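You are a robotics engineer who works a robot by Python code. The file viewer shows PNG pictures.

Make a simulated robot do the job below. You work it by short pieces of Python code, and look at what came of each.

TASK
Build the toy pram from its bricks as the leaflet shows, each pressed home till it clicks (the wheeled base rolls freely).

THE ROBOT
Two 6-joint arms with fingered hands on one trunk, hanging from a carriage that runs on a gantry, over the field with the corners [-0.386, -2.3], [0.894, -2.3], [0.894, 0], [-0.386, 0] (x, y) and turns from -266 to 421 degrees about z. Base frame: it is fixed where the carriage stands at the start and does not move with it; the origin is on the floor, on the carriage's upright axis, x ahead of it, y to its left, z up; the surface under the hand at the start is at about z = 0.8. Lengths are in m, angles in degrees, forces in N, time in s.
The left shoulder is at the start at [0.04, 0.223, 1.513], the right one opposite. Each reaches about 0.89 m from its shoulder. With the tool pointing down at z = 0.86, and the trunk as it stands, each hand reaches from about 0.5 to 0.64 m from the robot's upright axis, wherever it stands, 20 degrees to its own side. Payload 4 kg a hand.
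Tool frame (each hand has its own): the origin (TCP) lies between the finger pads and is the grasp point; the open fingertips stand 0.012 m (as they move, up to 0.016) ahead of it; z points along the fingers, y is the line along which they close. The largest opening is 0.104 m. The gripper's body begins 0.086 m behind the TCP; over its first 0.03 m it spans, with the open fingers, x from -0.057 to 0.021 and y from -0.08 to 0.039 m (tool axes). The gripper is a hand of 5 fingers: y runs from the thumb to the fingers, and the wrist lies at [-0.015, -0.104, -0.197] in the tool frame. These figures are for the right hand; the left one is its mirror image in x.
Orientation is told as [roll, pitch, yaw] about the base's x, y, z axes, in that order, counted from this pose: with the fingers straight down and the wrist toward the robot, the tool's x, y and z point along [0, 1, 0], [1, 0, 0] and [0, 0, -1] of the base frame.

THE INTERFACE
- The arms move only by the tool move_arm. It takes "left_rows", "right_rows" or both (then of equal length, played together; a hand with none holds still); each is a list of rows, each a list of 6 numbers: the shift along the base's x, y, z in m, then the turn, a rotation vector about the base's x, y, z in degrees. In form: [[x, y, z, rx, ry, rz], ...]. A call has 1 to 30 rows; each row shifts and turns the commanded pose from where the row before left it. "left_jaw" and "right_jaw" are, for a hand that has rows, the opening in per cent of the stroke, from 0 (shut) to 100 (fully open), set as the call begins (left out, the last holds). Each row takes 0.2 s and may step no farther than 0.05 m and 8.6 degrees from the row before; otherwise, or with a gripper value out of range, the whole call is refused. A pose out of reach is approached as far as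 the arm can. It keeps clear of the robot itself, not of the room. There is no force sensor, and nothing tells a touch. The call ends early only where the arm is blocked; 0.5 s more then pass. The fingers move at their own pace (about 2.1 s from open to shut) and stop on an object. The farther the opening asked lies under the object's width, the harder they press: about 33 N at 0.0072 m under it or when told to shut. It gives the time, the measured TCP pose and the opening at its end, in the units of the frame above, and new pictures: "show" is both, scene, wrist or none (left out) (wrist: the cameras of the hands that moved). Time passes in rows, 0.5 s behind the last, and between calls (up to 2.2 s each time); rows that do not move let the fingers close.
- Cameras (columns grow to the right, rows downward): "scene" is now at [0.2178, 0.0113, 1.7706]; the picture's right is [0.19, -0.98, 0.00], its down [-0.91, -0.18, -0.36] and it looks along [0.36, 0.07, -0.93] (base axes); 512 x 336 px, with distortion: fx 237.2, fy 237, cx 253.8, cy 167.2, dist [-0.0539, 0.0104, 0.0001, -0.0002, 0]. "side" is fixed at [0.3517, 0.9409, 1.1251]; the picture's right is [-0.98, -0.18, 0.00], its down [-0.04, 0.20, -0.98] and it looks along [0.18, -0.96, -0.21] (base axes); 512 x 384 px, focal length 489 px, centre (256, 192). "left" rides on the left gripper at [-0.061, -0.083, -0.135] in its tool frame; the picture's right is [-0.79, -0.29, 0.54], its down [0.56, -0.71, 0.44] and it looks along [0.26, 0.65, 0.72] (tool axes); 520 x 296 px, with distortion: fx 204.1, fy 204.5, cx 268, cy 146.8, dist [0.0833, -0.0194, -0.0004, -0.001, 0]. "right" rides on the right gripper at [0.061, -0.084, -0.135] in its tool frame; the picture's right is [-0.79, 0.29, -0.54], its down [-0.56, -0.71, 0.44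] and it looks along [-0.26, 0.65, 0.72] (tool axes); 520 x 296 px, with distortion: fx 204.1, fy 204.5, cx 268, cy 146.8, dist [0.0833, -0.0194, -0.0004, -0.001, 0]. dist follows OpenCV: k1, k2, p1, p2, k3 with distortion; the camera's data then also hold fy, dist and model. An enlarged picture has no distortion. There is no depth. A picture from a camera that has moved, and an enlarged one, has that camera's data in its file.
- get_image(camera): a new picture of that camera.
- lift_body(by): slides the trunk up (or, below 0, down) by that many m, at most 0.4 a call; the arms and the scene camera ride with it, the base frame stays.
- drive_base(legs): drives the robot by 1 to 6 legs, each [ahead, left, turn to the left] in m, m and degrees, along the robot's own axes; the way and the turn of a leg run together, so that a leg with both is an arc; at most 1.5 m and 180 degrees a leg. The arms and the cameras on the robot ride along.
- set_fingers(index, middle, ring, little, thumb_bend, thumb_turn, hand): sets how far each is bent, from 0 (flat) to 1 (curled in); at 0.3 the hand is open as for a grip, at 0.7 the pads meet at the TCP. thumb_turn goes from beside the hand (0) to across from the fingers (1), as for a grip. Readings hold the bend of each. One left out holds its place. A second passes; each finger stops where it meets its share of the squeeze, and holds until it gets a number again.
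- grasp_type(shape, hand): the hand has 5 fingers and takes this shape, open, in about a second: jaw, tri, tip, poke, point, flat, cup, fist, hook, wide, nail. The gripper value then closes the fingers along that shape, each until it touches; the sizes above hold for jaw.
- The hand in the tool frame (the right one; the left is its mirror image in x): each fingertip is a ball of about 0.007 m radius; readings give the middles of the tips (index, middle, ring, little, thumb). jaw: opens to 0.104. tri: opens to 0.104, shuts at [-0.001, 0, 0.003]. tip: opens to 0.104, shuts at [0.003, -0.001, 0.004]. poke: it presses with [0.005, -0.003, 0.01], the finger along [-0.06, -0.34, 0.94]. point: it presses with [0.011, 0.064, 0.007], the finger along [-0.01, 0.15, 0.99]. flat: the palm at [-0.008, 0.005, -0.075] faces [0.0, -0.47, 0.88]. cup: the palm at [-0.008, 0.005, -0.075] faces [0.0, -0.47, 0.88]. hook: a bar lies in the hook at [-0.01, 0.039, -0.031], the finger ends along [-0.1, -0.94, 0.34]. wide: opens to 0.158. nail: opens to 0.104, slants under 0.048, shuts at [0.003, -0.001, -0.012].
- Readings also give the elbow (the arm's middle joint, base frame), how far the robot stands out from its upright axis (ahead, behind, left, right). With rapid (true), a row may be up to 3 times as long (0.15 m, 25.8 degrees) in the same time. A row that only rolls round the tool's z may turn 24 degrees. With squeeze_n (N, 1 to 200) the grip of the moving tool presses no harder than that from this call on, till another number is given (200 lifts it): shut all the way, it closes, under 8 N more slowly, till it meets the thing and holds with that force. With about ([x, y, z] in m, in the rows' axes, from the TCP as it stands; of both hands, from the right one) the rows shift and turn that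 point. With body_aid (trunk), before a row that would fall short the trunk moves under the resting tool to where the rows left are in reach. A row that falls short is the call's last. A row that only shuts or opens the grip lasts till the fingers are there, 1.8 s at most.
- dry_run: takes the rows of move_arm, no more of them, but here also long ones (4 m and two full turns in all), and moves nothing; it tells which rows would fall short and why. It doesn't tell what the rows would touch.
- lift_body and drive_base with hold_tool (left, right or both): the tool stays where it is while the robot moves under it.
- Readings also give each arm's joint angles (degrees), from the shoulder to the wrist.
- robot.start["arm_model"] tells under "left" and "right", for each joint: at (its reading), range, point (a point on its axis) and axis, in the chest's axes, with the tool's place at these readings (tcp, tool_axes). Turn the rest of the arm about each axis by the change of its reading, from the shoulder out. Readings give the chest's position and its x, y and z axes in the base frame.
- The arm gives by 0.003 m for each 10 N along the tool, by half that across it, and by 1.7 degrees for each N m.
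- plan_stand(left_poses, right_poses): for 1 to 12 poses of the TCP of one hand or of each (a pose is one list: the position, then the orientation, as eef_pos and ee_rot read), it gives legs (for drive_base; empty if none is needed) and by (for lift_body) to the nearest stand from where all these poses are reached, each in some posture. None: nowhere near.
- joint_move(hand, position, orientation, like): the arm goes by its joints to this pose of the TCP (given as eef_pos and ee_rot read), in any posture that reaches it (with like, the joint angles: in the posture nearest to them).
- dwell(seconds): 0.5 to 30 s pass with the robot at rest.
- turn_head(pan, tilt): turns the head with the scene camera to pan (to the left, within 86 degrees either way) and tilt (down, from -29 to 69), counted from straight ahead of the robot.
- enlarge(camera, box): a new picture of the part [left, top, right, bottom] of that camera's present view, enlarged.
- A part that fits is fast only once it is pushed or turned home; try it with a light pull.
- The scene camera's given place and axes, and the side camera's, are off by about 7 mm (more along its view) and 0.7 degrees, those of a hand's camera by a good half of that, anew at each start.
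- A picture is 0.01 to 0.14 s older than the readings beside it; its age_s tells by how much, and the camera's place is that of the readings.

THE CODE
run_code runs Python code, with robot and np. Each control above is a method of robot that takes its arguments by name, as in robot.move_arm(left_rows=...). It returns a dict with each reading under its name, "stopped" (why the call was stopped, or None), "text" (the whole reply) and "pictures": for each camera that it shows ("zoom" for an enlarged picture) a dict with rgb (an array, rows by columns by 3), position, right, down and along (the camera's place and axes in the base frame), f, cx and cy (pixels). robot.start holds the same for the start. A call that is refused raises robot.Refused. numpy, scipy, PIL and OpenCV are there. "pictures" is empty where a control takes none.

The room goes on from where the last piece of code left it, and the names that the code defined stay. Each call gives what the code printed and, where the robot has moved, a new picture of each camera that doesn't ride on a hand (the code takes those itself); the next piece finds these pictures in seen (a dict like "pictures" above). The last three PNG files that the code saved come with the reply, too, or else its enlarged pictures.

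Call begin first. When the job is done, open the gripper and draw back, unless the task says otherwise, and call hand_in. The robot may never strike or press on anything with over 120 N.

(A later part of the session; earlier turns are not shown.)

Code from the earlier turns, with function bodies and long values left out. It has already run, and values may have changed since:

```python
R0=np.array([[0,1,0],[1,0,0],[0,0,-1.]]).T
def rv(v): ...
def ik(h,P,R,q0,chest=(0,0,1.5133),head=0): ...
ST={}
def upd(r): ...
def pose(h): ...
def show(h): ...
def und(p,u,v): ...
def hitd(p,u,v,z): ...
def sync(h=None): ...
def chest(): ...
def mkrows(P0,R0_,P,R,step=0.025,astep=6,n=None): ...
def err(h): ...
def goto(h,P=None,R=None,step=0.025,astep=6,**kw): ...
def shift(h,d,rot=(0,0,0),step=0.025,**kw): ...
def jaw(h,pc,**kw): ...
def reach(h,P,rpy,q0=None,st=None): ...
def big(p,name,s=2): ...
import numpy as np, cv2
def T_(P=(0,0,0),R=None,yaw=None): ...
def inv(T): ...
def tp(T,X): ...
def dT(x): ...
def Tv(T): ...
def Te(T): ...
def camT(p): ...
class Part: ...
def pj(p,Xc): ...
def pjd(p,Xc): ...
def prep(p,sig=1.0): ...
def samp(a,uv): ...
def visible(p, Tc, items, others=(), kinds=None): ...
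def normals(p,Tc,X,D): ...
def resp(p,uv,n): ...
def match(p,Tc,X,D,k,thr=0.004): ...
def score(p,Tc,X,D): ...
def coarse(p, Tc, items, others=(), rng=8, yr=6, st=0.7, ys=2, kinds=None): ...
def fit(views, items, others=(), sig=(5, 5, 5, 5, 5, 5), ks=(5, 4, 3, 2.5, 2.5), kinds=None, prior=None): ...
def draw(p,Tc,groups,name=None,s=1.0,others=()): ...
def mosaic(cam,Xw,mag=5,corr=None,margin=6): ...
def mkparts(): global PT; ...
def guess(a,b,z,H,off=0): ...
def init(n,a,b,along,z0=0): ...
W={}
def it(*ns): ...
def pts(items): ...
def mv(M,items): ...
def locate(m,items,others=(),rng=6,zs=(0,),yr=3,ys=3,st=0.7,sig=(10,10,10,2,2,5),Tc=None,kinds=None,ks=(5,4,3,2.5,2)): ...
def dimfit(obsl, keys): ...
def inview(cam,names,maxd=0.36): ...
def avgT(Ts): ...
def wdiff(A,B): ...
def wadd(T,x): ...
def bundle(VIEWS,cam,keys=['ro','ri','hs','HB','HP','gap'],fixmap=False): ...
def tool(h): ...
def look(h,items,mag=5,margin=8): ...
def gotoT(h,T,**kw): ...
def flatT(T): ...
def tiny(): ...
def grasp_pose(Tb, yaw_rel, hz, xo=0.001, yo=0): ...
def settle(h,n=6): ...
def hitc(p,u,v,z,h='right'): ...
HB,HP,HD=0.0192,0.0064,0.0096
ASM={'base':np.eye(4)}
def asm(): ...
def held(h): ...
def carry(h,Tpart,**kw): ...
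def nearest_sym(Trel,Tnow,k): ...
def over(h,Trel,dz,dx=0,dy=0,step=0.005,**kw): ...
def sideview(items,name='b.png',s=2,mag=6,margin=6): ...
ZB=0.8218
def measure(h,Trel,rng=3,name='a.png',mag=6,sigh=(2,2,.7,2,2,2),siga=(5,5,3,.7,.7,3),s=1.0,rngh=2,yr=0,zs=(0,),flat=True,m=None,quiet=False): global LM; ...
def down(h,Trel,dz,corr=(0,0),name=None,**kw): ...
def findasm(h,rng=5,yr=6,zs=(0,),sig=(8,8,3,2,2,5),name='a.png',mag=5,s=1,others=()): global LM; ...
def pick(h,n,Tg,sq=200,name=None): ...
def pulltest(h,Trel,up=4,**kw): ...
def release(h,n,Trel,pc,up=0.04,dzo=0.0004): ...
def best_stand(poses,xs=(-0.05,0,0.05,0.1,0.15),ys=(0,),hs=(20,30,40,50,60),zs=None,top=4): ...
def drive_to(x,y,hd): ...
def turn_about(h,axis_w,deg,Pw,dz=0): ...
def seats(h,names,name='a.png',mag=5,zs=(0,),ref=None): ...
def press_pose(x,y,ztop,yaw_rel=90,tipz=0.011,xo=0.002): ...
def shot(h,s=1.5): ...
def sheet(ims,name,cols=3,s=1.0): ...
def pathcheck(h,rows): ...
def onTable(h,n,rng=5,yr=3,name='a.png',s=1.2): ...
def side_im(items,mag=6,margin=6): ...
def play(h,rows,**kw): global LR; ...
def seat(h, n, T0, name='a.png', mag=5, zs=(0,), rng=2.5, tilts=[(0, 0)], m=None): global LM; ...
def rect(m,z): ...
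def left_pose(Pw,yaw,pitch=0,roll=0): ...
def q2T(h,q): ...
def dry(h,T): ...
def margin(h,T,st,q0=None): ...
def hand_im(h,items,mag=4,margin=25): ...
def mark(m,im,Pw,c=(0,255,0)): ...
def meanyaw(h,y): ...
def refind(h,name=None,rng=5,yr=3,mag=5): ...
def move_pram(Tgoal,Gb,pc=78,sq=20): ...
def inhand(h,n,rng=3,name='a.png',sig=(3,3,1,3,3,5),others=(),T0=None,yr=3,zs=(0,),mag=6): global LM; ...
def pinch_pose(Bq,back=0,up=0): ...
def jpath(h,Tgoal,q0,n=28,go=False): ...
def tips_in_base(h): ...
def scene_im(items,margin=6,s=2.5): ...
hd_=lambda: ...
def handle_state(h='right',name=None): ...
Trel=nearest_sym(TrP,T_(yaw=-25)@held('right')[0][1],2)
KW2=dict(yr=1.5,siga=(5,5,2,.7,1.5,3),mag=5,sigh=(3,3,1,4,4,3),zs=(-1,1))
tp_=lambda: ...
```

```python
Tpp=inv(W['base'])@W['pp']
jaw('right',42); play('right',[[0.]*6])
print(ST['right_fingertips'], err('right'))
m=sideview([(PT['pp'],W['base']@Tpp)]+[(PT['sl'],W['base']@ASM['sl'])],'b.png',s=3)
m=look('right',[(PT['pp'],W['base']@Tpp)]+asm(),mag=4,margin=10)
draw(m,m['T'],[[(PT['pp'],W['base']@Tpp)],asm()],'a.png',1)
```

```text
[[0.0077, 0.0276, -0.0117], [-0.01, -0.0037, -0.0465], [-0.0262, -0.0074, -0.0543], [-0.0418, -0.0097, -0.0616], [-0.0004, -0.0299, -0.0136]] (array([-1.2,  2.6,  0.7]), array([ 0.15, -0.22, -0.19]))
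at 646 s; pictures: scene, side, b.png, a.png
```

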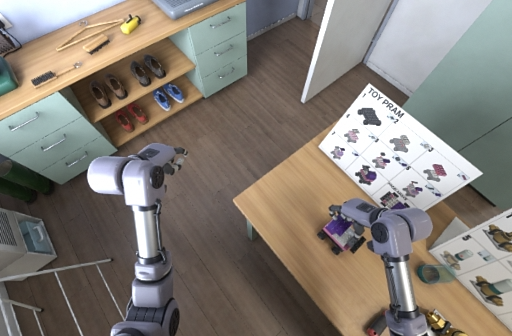

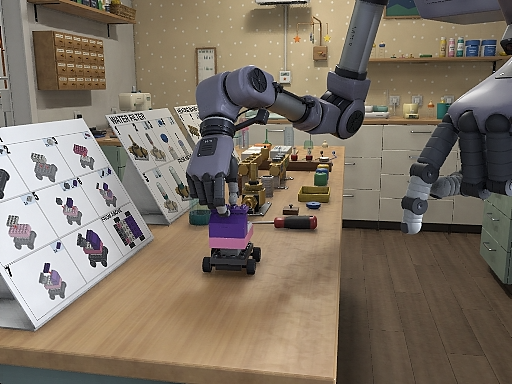

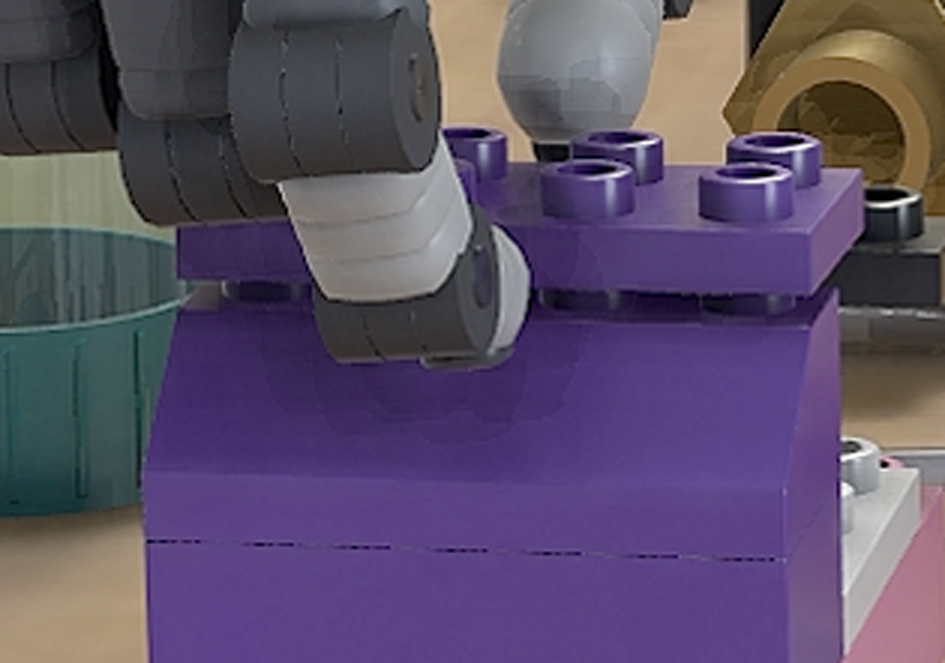

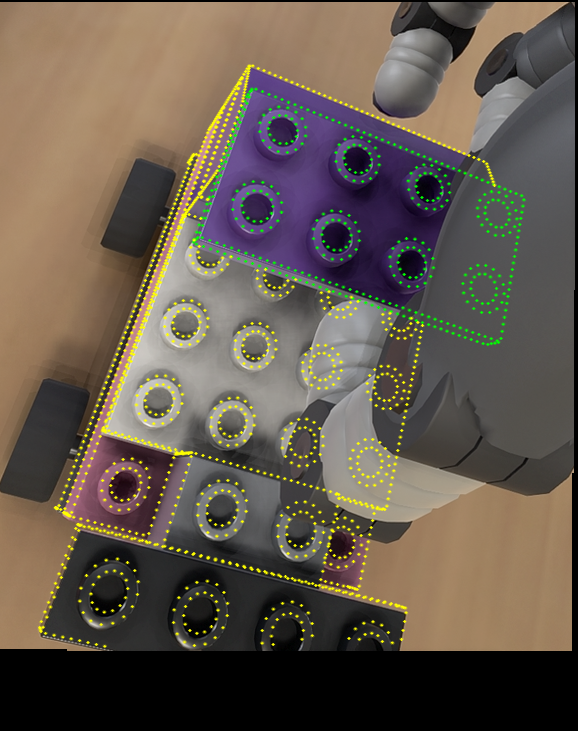

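```python
ASM['pp']=Tpp
shift('right',[0,0,0.05],step=0.008)
T=flatT(W['base']); T[2,3]=ZB; W['base']=T
settle('right',2)
seat('right','pp',Trel,zs=(-2,0,2))
```

```text
base [554.24  97.26 822.24  -0.13   0.07 -88.17] 0.7 
 pp [-0.02  0.07  2.28  0.08  1.66  0.07] 453 0.67  corner gaps [(-32, -32, 2.7), (-32, 32, 2.8), (0, -32, 1.8), (0, 32, 1.9)]
at 648 s; pictures: scene, side, a.png
```

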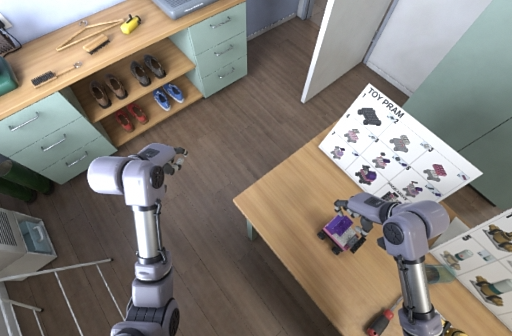

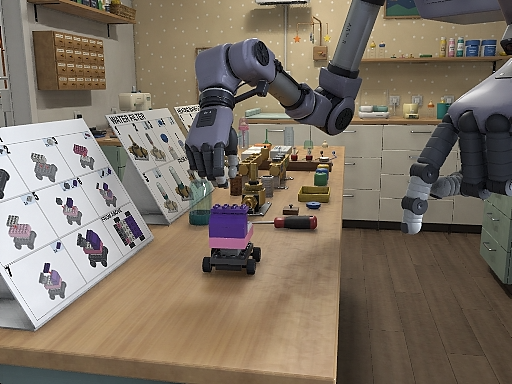

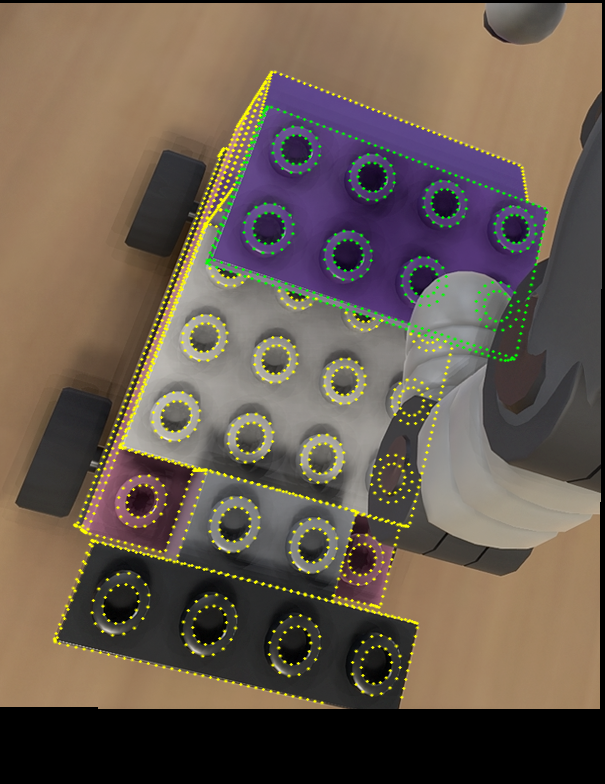

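```python
shift('right',[0,0,0.02],step=0.01)
r=robot.grasp_type(shape='tri',hand='right')
jaw('right',30,squeeze_n=200); play('right',[[0.]*6]*5)
F=np.array(ST['right_fingertips']); print(F)
ZTOP=HD+4*HB+HP
Tp=press_pose(-0.024+F[:2,1].mean(),0,ZTOP+0.0035+0.0025+0.015,yaw_rel=180,tipz=0.011,xo=-F[:2,0].mean())
print(Te(Tp), Te(tool('right')))
print((tp(inv(W['base'])@Tp,F)*1e3-[0,0,ZTOP*1e3]).round(1))
```

```text
[[ 0.0072  0.0228  0.0045]
 [-0.0099  0.0229  0.0041]
 [-0.026  -0.0072 -0.0557]
 [-0.0418 -0.0097 -0.0616]
 [ 0.0005 -0.0234  0.0028]]
[ 552.86   98.37  946.6  -180.      0.   -178.17] [ 556.25  114.7   977.5  -171.93   -7.33  172.66]
[[-24.1  -8.8  27. ]
 [-24.2   8.3  27.5]
 [  5.8  24.2  87.3]
 [  8.3  40.   93.3]
 [ 22.1  -2.1  28.8]]
at 654 s; pictures: scene, side
```

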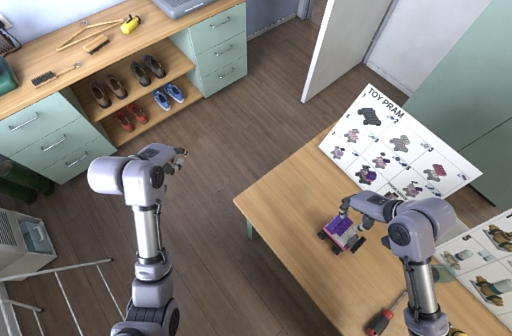

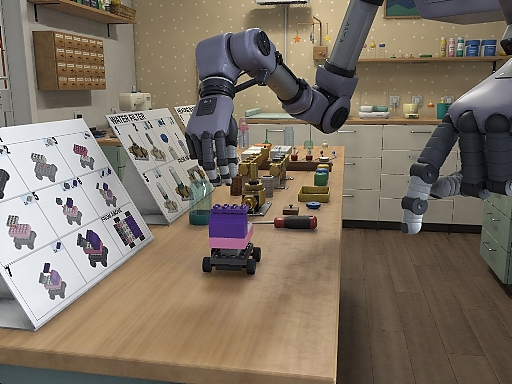

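```python
gotoT('right',Tp,step=0.008,astep=3)
settle('right',2)
refind('right',name='a.png')
F=np.array(ST['right_fingertips'])
print((tp(inv(W['base'])@tool('right'),F)*1e3-[0,0,ZTOP*1e3]).round(1), err('right'), Te(W['base']))
m=sideview([(PT['pp'],W['base']@T_((0,0,0.015))@ASM['pp']),(PT['sl'],W['base']@ASM['sl'])],'b.png',s=2)
```

```text
base [552.92  95.88 821.73  -0.4   -0.22 -88.13] 2002 0.77
[[-23.7  -8.7  26.2]
 [-23.9   8.4  26.7]
 [  6.2  24.3  86.5]
 [  8.6  40.1  92.5]
 [ 22.5  -1.8  27.9]] (array([ 0.1, -0.1,  0. ]), array([ 0.  , -0.05,  0.  ])) [552.92  95.88 821.73  -0.4   -0.22 -88.13]
at 656 s; pictures: scene, side, a.png, b.png
```

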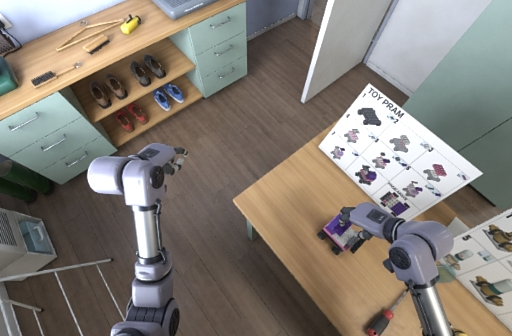

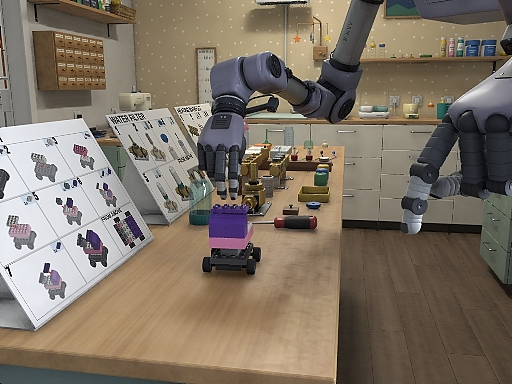

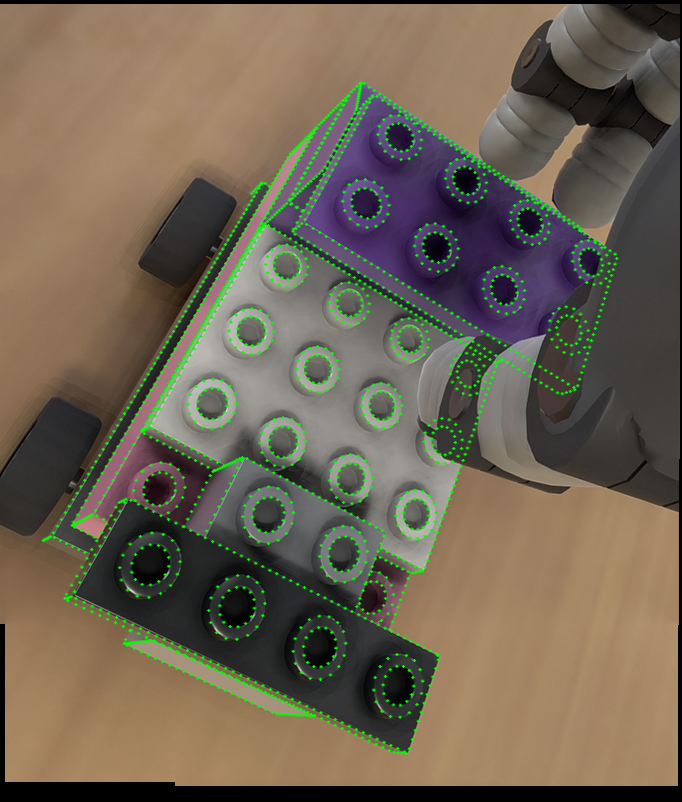

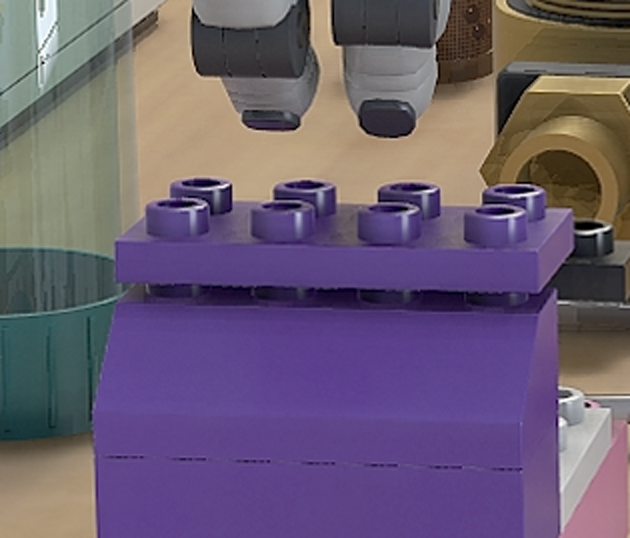

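```python
v=W['base'][:3,:3]@np.array([-0.0005,0.0002,0]); v[2]=0
shift('right',v+[0,0,-0.010],step=0.005)
def st_():
    F=np.array(ST['right_fingertips'])
    B=flatT(W['base']); B[2,3]=ZB
    print((tp(inv(B)@T_(*pose('right')),F[[0,1,4]])*1e3-[0,0,ZTOP*1e3]).round(1).tolist(), *err('right'))
st_()
for i in range(2):
    shift('right',[0,0,-0.002],step=0.002); st_()
m=sideview([(PT['pp'],W['base']@T_((0,0,0.010))@ASM['pp']),(PT['sl'],W['base']@ASM['sl'])],'b.png',s=2)
m=look('right',asm(),mag=4,margin=10)
draw(m,m['T'],[asm()],'a.png',1)
```

```text
[[-26.2, -6.8, 16.5], [-26.3, 10.3, 16.9], [20.0, 0.1, 18.4]] [0.8 1.5 0.4] [ 0.   -0.05  0.  ]
[[-24.5, -8.2, 16.3], [-24.7, 8.9, 16.6], [21.7, -1.3, 18.0]] [-0.5 -0.2  2.1] [ 0.1  -0.05  0.  ]
[[-23.9, -5.8, 15.9], [-25.3, 11.3, 15.8], [21.0, 1.0, 17.0]] [1.8 0.5 3.2] [ 0.4   0.06 -0.1 ]
at 659 s; pictures: scene, side, b.png, a.png
```

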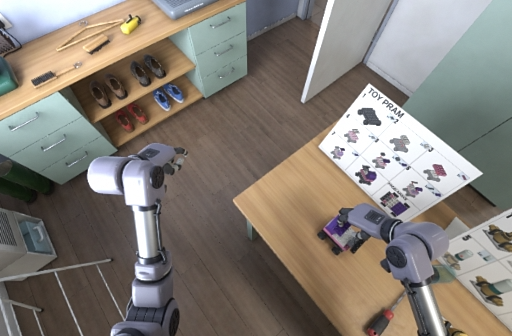

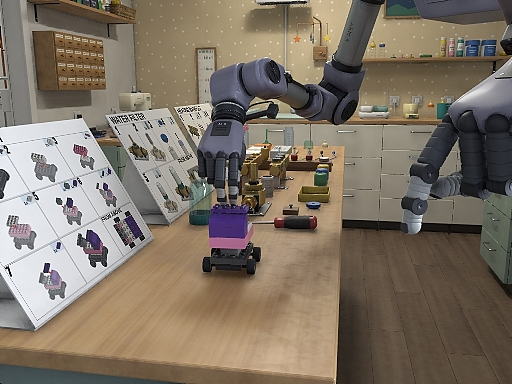

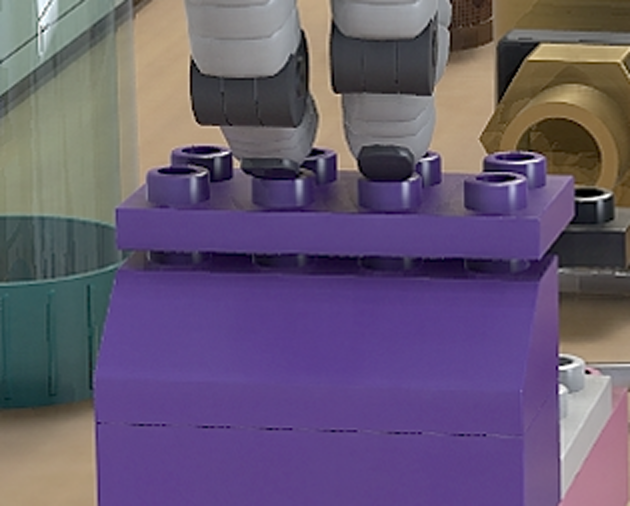

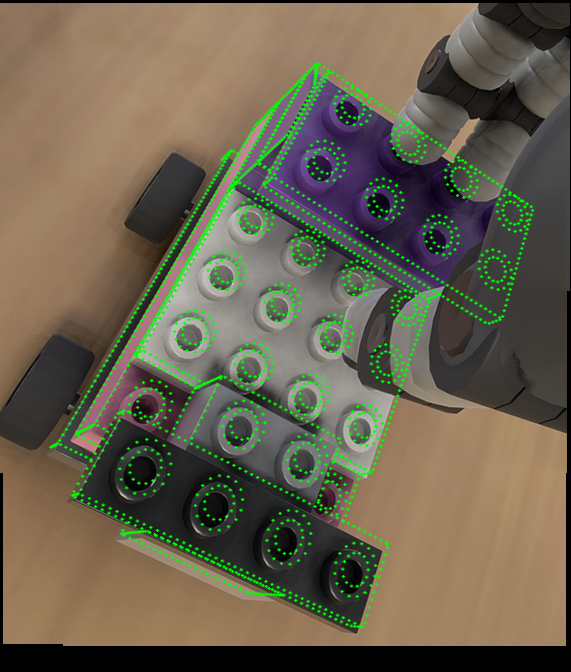

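```python
for i in range(2):
    shift('right',[0,0,-0.0015],step=0.002); st_()
m=sideview([(PT['pp'],W['base']@T_((0,0,0.010))@ASM['pp']),(PT['sl'],W['base']@ASM['sl'])],'b.png',s=2)
m=look('right',asm(),mag=4,margin=10)
draw(m,m['T'],[asm()],'a.png',1)
```

```text
[[-24.9, -7.8, 14.3], [-26.4, 9.3, 14.3], [20.0, -0.4, 15.9]] [-0.2  1.5  3.1] [ 0.5  -0.03 -0.1 ]
[[-27.4, -9.3, 13.7], [-23.3, 8.4, 14.7], [20.6, -1.4, 14.5]] [-1.2  0.9  3.2] [ 0.51 -0.13 -0.1 ]
at 660 s; pictures: scene, side, b.png, a.png
```

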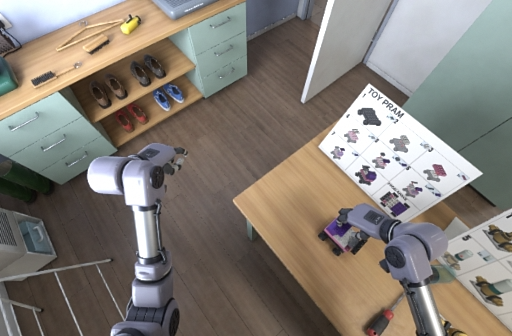

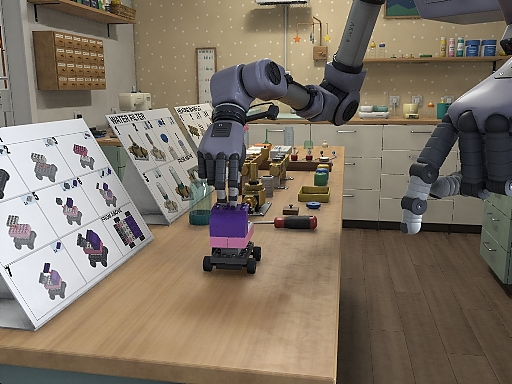

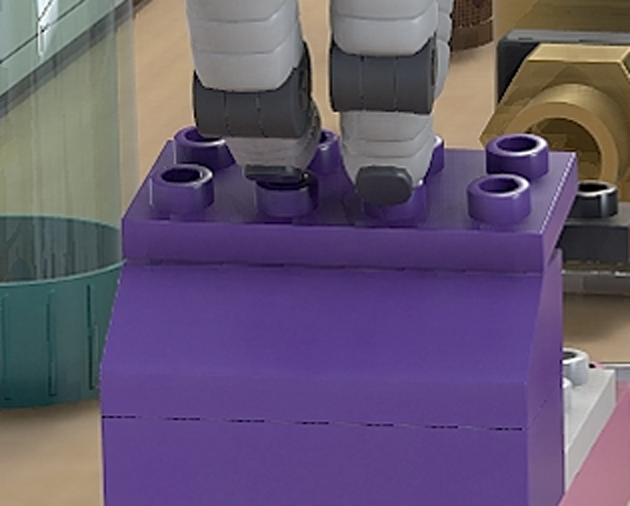

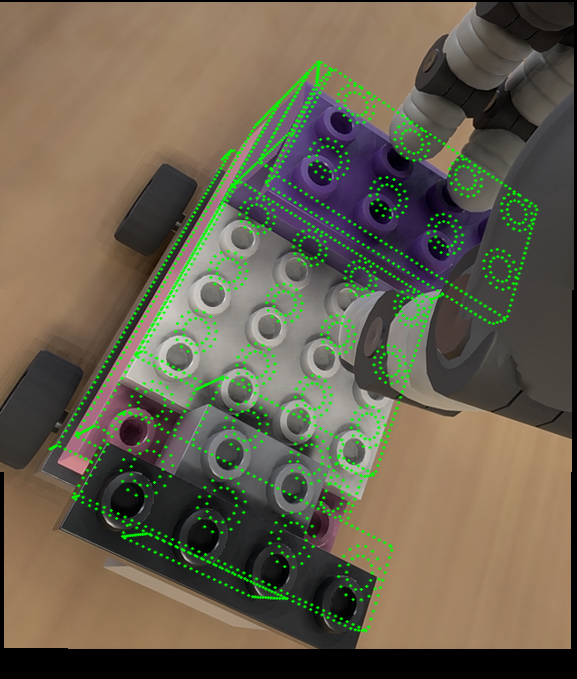

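```python
shift('right',[0,0,0.02],step=0.005)
settle('right',2)
W['base']=W['base']@T_((0.007,0,0))
ASM['pp']=T_((0,0,0.0018))@Trel@T_(R=rv([0,-4,0]))
seat('right','pp',Trel,zs=(-2,0,2),tilts=[(0,0),(0,-3),(0,3)])
m=sideview([(PT['pp'],W['base']@T_((0,0,0.010))@ASM['pp']),(PT['sl'],W['base']@ASM['sl'])],'b.png',s=2)
```

```text
base [553.66  93.66 822.14   0.01   0.18 -87.87] 0.41 
 pp [-1.98  0.51  2.58  0.34 -9.39 -0.22] 436 0.75  corner gaps [(-34, -31, -0.2), (-33, 32, 0.2), (-3, -31, 5.0), (-2, 32, 5.3)]
at 662 s; pictures: scene, side, a.png, b.png
```

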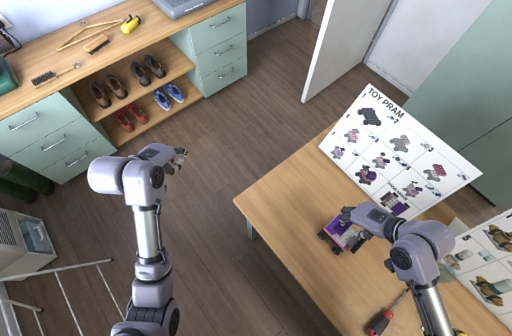

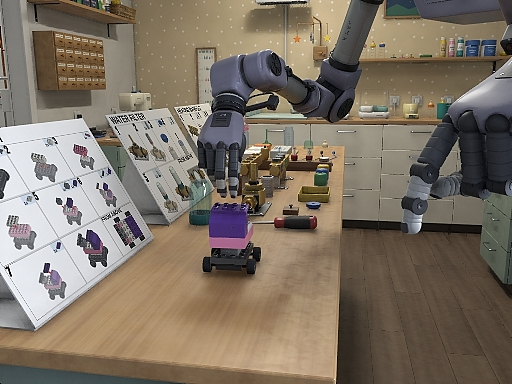

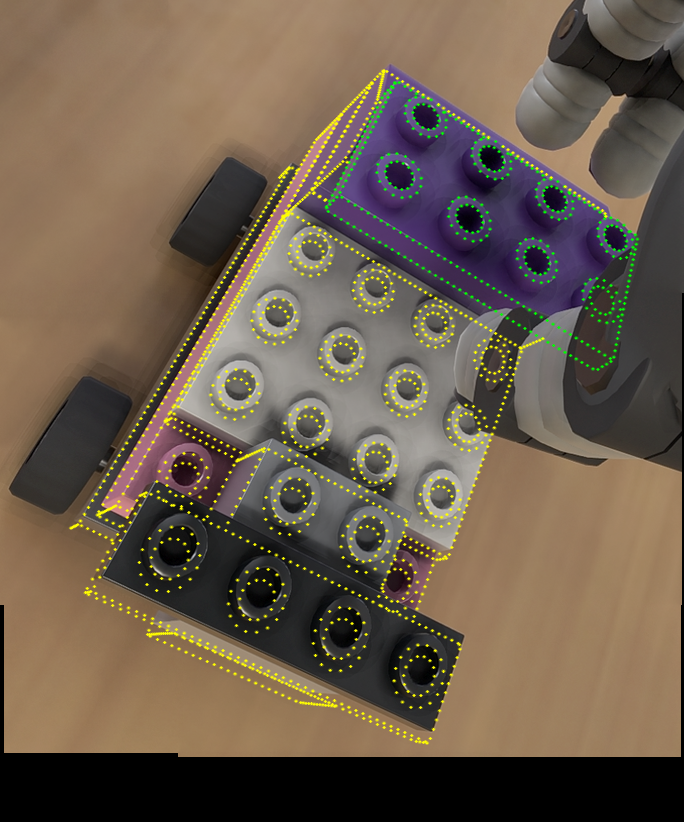

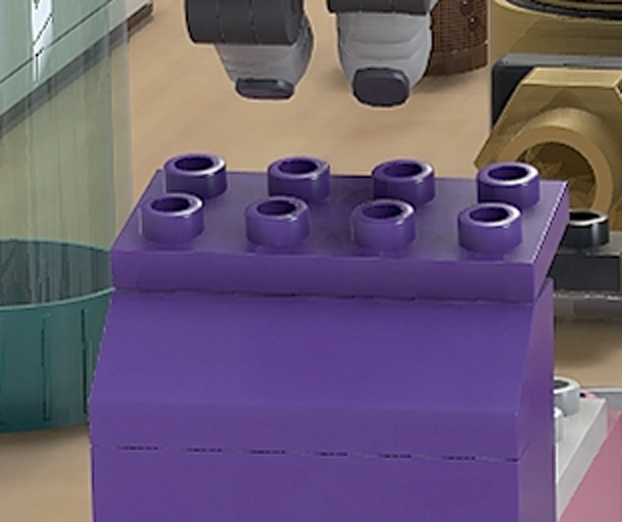

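```python
W['base']=W['base']@T_((-0.002,0,0))
ASM['pp']=T_((0,0,0.0026))@Trel@T_(R=rv([0,-9,0]))
seat('right','pp',Trel,zs=(-2,0,2),tilts=[(0,0),(0,3)])
st_()
```

```text
base [553.21  95.06 822.21  -0.46  -0.17 -88.14] 0.8 
 pp [ 0.02  0.07  2.67  0.74 -9.05 -0.03] 436 0.74  corner gaps [(-32, -32, -0.2), (-32, 32, 0.6), (0, -32, 4.7), (0, 32, 5.6)]
[[-25.2, -9.1, 31.1], [-25.7, 8.8, 30.1], [21.0, -0.3, 32.6]] [ 0.  0. -0.] [ 0.   -0.05  0.  ]
at 662 s; pictures: a.png
```

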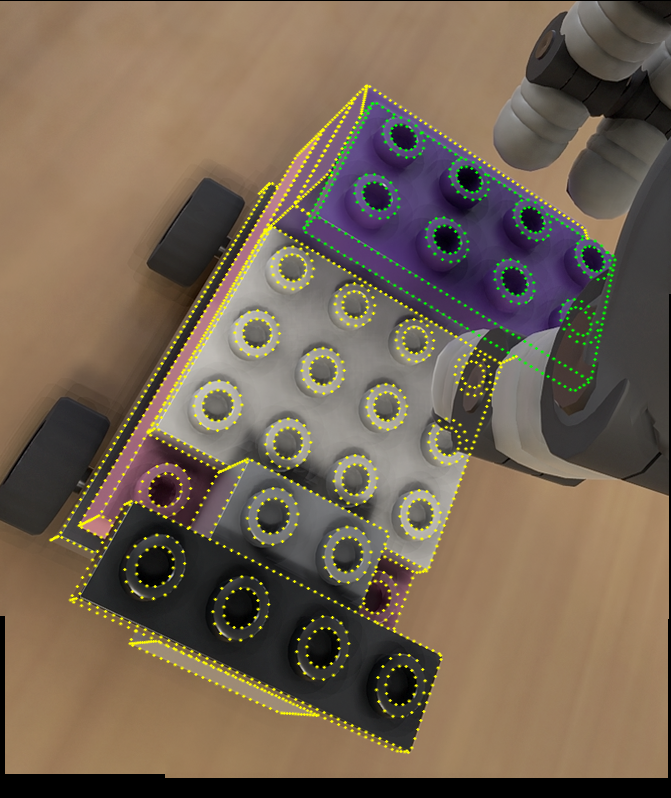

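```python
v=W['base'][:3,:3]@np.array([0.0085,0.0002,0]); v[2]=0
shift('right',v,step=0.005); st_()
shift('right',[0,0,-0.011],step=0.005); st_()
for i in range(2):
    shift('right',[0,0,-0.002],step=0.002); st_()
def pics():
    m=sideview([(PT['pp'],W['base']@T_((0,0,0.010))@ASM['pp']),(PT['sl'],W['base']@ASM['sl'])],'b.png',s=2)
    seat('right','pp',Trel,zs=(-2,0,2),tilts=[(0,0),(0,3),(0,6)])
pics()
```

```text
[[-17.9, -10.2, 31.4], [-18.3, 7.7, 30.5], [28.4, -1.4, 32.9]] [-1.2  1.1  0.2] [ 0.1  -0.05  0.  ]
[[-17.5, -9.3, 19.8], [-18.0, 8.6, 18.8], [28.7, -0.5, 21.3]] [-0.3  0.8 -0.3] [-0.    0.05 -0.  ]
[[-17.0, -9.9, 17.6], [-17.5, 8.0, 16.6], [29.2, -1.1, 19.1]] [-0.9  0.3 -0.5] [ 0.   -0.05  0.  ]
[[-17.8, -9.3, 14.8], [-18.3, 8.6, 13.8], [28.4, -0.6, 16.3]] [-0.4  1.1 -1.3] [-0.    0.05 -0.1 ]
base [553.89  94.15 822.93  -0.42  -0.2  -88.1 ] 0.78 
 pp [-0.33  0.18  2.45  0.78 -8.72 -0.01] 433 0.53  corner gaps [(-32, -32, -0.4), (-32, 32, 0.5), (-1, -32, 4.4), (-1, 32, 5.3)]
at 665 s; pictures: scene, side, b.png, a.png
```

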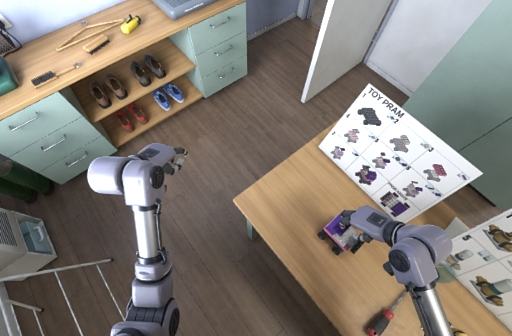

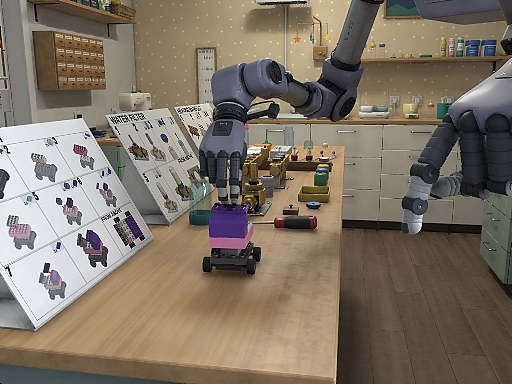

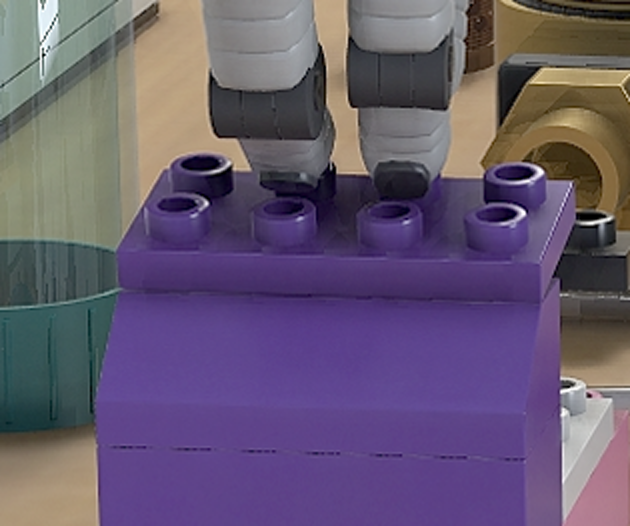

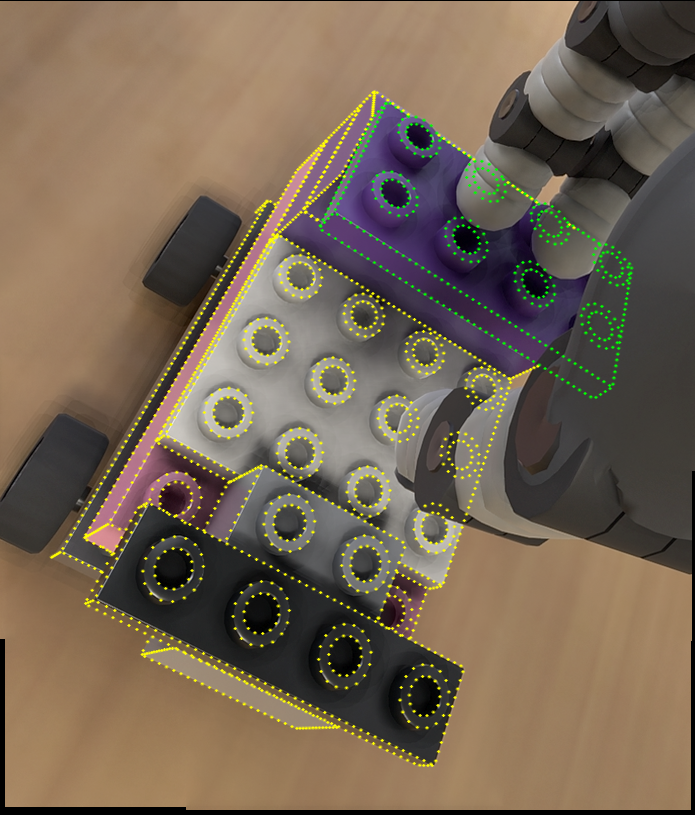

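```python
for i in range(3):
    shift('right',[0,0,-0.0015],step=0.002); st_()
pics()
```

```text
[[-17.9, -9.8, 13.2], [-18.3, 8.1, 12.2], [28.4, -1.1, 14.7]] [-0.2  0.2 -1.4] [-0.    0.05 -0.  ]
[[-17.8, -9.4, 13.4], [-18.3, 8.5, 12.5], [28.4, -0.7, 14.9]] [0.2 0.2 0.2] [ 0.1  -0.05  0.  ]
[[-17.0, -9.2, 13.4], [-17.6, 8.7, 12.7], [28.3, -1.1, 14.2]] [-0.1  0.3  1. ] [ 0.2   0.06 -0.2 ]
base [552.71  92.63 821.35  -0.5   -0.35 -88.18] 0.75 
 pp [-0.13  0.15  2.51  0.88 -8.15 -0.09] 433 0.55  corner gaps [(-32, -32, -0.2), (-32, 32, 0.8), (0, -32, 4.3), (-1, 32, 5.2)]
at 667 s; pictures: scene, side, b.png, a.png
```

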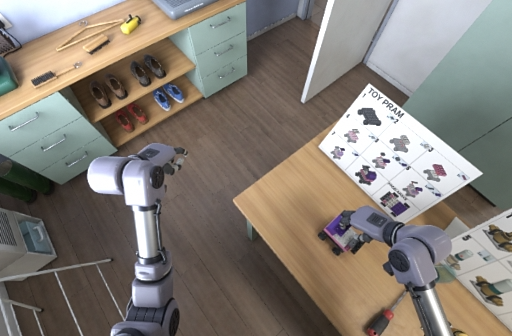

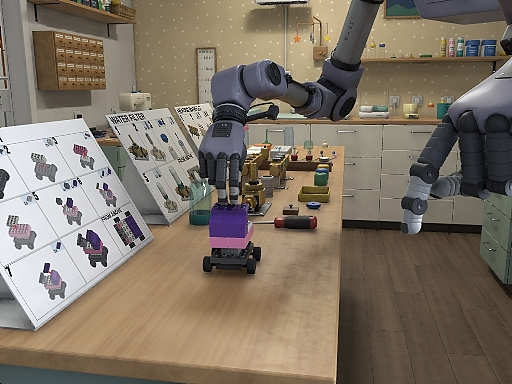

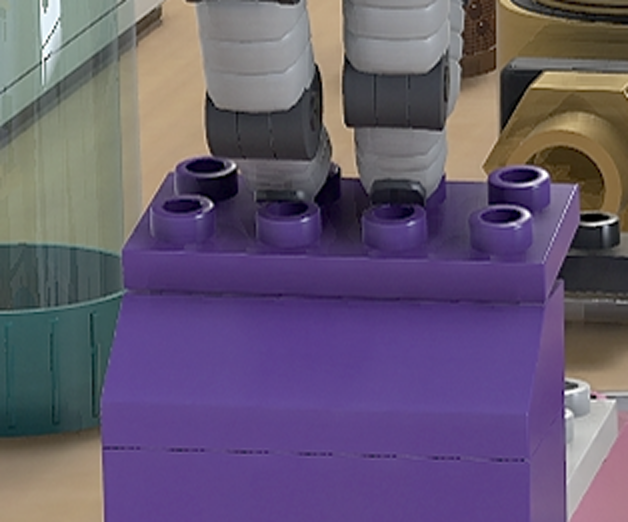

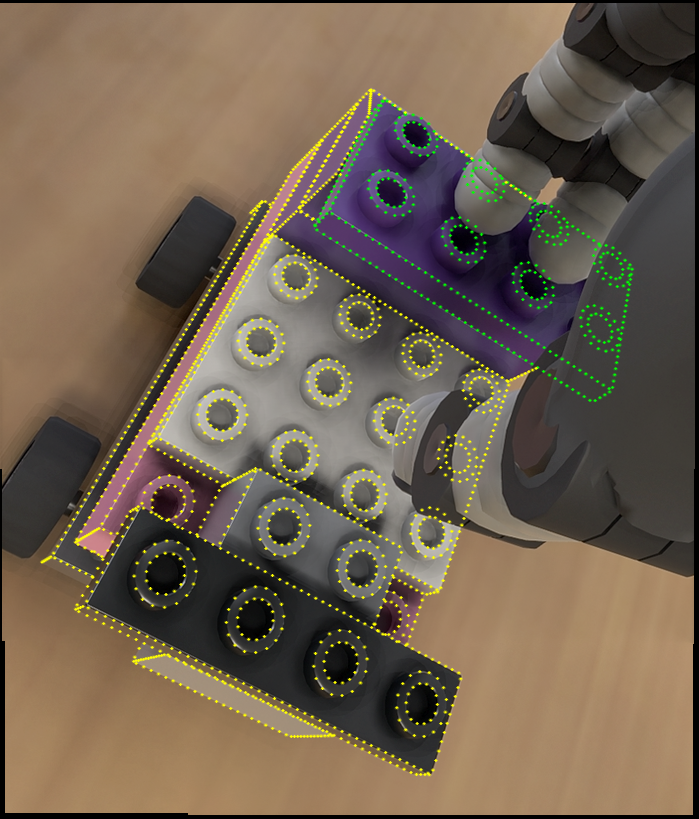

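```python
for i in range(2):
    shift('right',[0,0,-0.0015],step=0.002); st_()
pics()
```

```text
[[-20.9, -7.1, 11.7], [-20.1, 10.7, 10.9], [25.9, 0.9, 12.2]] [0.6 1.3 0.6] [ 0.3  -0.04 -0.2 ]
[[-21.3, -7.0, 11.2], [-21.2, 10.8, 10.0], [25.5, 1.1, 11.7]] [0.7 1.7 1.6] [ 0.4  -0.14 -0.2 ]
base [551.97  95.48 820.31  -0.63  -0.6  -88.2 ] 0.77 
 pp [ 0.32  0.    0.93  1.3   3.09 -0.09] 446 0.52  corner gaps [(-32, -32, 1.1), (-31, 32, 2.5), (0, -32, -0.6), (0, 32, 0.8)]
at 668 s; pictures: scene, side, b.png, a.png
```

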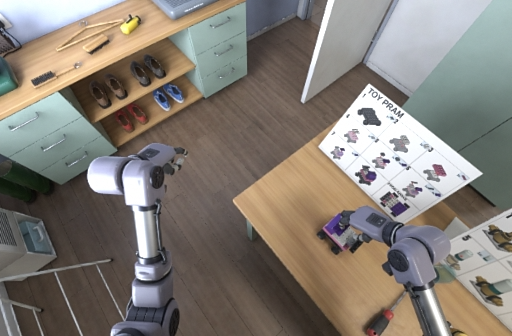

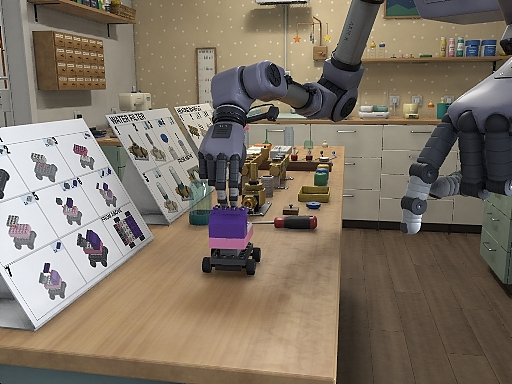

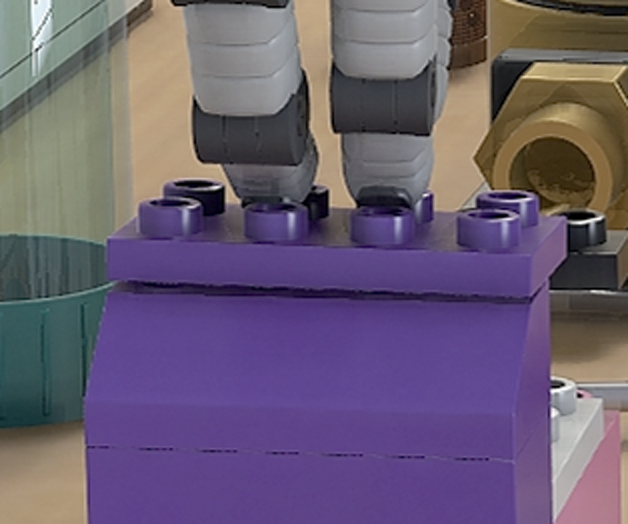

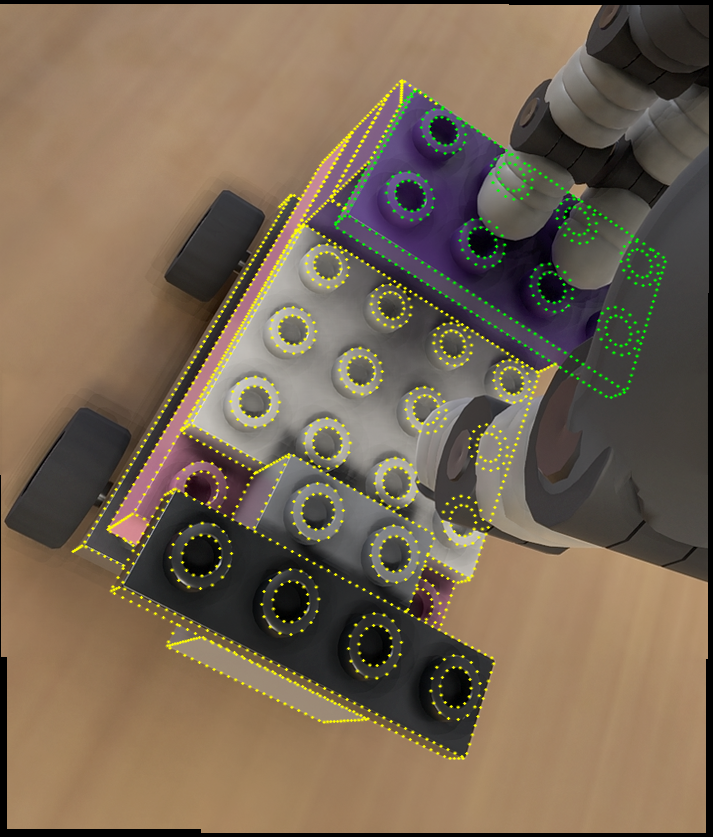

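```python
shift('right',[0,0,0.028],step=0.005)
settle('right',2)
seat('right','pp',Trel,zs=(-2,0,2),tilts=[(0,0),(0,-3)],name=None)
F=np.array(ST['right_fingertips']); print(F)
def pad_pose(x,y,zc,tilt,F):
    B=flatT(W['base']); B[2,3]=ZB
    c=F[:2].mean(0)
    return B@T_((x,y,ZTOP+zc))@T_(R=rv([0,tilt,0]))@T_(yaw=180)@T_(R=R0)@T_(-c)
Fn=np.array([[0.0072,0.0228,0.0045],[-0.0099,0.0229,0.0041],F[2],F[3],[0.0005,-0.0234,0.0028]])
for t in (20,28,35):
    Tq=pad_pose(-0.024,0,0.011,t,Fn)
    print(t,Te(Tq)); print((tp(inv(W['base'])@Tq,np.vstack([Fn,[[-0.057,-0.08,-0.086],[0.021,-0.08,-0.086],[0.061,-0.084,-0.135],[-0.015,-0.104,-0.197]]]))*1e3-[0,0,ZTOP*1e3]).round(1).tolist())
```

```text
base [552.91  97.38 820.38  -0.43  -0.16 -88.15] 0.78 
 pp [-0.15  0.05  0.33  1.07  3.35  0.14] 453 0.79  corner gaps [(-32, -32, 0.7), (-32, 32, 1.8), (0, -32, -1.2), (0, 32, -0.0)]
[[ 0.0079  0.0233  0.003 ]
 [-0.0094  0.0224  0.0044]
 [-0.026  -0.0072 -0.0557]
 [-0.0418 -0.0097 -0.0616]
 [-0.0001 -0.0235  0.0023]]
20 [ 551.53   98.39  921.83  160.      0.   -178.15]
[[-23.7, -9.3, 12.2], [-23.7, 7.8, 12.8], [25.2, 23.5, 58.6], [29.6, 39.3, 63.4], [20.2, -2.5, -2.1], [104.0, 54.5, 62.2], [104.0, -23.5, 61.6], [124.6, -63.8, 106.0], [164.8, 11.8, 157.8]]
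28 [ 551.51   99.14  918.67  152.      0.   -178.15]
[[-23.8, -9.3, 12.2], [-23.7, 7.8, 12.8], [31.1, 23.6, 51.4], [36.1, 39.3, 55.5], [17.8, -2.5, -8.0], [109.6, 54.6, 44.0], [109.6, -23.4, 43.4], [136.2, -63.7, 84.4], [183.1, 12.0, 130.2]]
35 [ 551.47  100.15  916.02  145.      0.   -178.15]
[[-23.8, -9.3, 12.2], [-23.6, 7.8, 12.7], [35.4, 23.6, 44.4], [40.9, 39.4, 47.9], [15.0, -2.5, -12.9], [112.4, 54.7, 27.5], [112.4, -23.2, 26.9], [143.9, -63.5, 64.4], [195.9, 12.2, 104.1]]
at 671 s; pictures: scene, side, 2492_zoom.png, 2493_zoom.png, 2494_zoom.png
```

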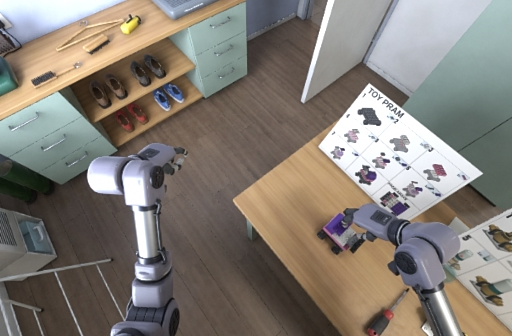

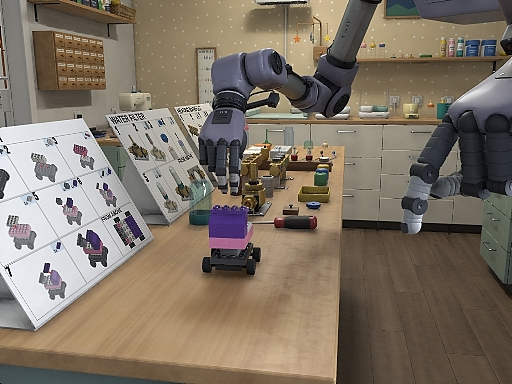

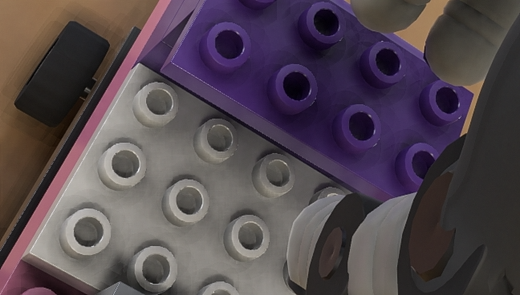

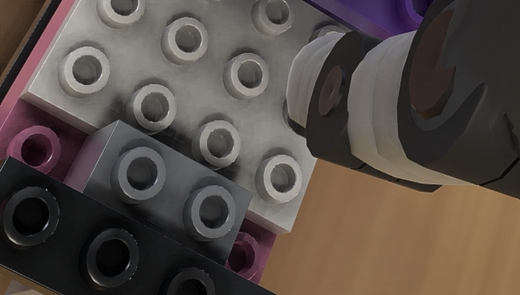

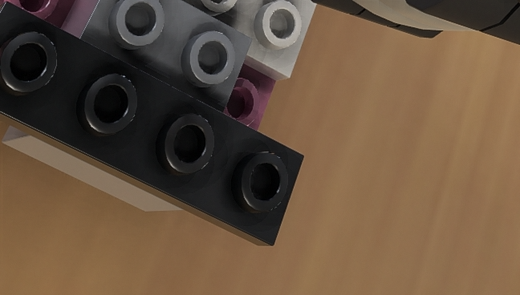

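```python
Tq=pad_pose(-0.024,0,0.035,28,Fn)
st=chest(); print(st)
for z in (0.035,0.005):
    print(margin('right',pad_pose(-0.024,0,z,28,Fn),st))
print(ST['right_joints'] if 'right_joints' in ST else [k for k in ST])
```

```text
(array([0.0972, 0.0004, 1.3937]), np.float64(50.343345954887496))
Traceback (most recent call last):
  File "code159", line 4, in <module>
    print(margin('right',pad_pose(-0.024,0,z,28,Fn),st))
          ~~~~~~^^^^^^^^^^^^^^^^^^^^^^^^^^^^^^^^^^^^^^^
  File "code98", line 3, in margin
    q,e=ik(h,T[:3,3],T[:3,:3],QN[h] if q0 is None else q0,np.array(st[:3]),st[3]); rg=np.array(AM[h]['range'],float)[IDX]; rg[1,0]=np.interp(q[0],[20,30,40],[-11,-15.5,-18.5]); rg[2,0]=12
                                                          ~~~~~~~~^^^^^^^^
ValueError: setting an array element with a sequence. The requested array has an inhomogeneous shape after 1 dimensions. The detected shape was (2,) + inhomogeneous part.
at 671 s; pictures: none, as the robot has not moved
```

```python
c=chest(); st=(*c[0],c[1])
for t in (20,28):
  for z in (0.035,0.005):
    mg,q=margin('right',pad_pose(-0.024,0,z,t,Fn),st); print(t,z,round(float(mg),1),np.round(q))
print({k:ST[k] for k in ST if 'joint' in k or 'elbow' in k})
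```

```text
20 0.035 18.9 [-30.  44.   0. 125.  64. -34. -33.]
20 0.005 21.4 [-28.  39.   0. 120.  67. -36. -41.]
28 0.035 8.4 [-32.  48.   0. 122.  85. -23. -50.]
28 0.005 12.5 [-30.  43.   0. 117.  88. -27. -59.]
{'left_joint angles': [11.7, -2.3, 0.0, 115.9, 7.7, -91.9, -14.5], 'left_elbow': [0.0253, 0.2448, 1.0624], 'right_joint angles': [-18.9, 33.5, 0.0, 129.4, 45.6, -69.9, -21.1], 'right_elbow': [0.3963, -0.283, 1.1092], "left joints allow a turn about the tool's z of": [70.0, -20.0], "right joints allow a turn about the tool's z of": [70.0, -70.0]}
at 671 s; pictures: none, as the robot has not moved
```

```python
gotoT('right',pad_pose(-0.024,0,0.042,14,Fn),step=0.008,astep=3)
gotoT('right',pad_pose(-0.024,0,0.035,28,Fn),step=0.008,astep=3)
settle('right',2)
st_(); print(ST['right_joint angles'],ST['right_elbow'])
pics()
```

```text
[[-22.7, -8.6, 39.0], [-22.6, 8.7, 37.2], [18.9, -0.8, 17.5]] [0. 0. 0.] [-0. -0.  0.]
[-32.7, 48.5, 0.0, 122.2, 84.1, -23.0, -49.5] [0.4307, -0.3493, 1.1833]
base [552.86  97.22 821.9   -0.44  -0.12 -88.22] 0.77 
 pp [-0.18  0.08  0.51  1.06  3.52  0.01] 424 0.63  corner gaps [(-32, -32, 0.9), (-32, 32, 2.1), (0, -32, -1.0), (0, 32, 0.1)]
at 675 s; pictures: scene, side, b.png, a.png
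```

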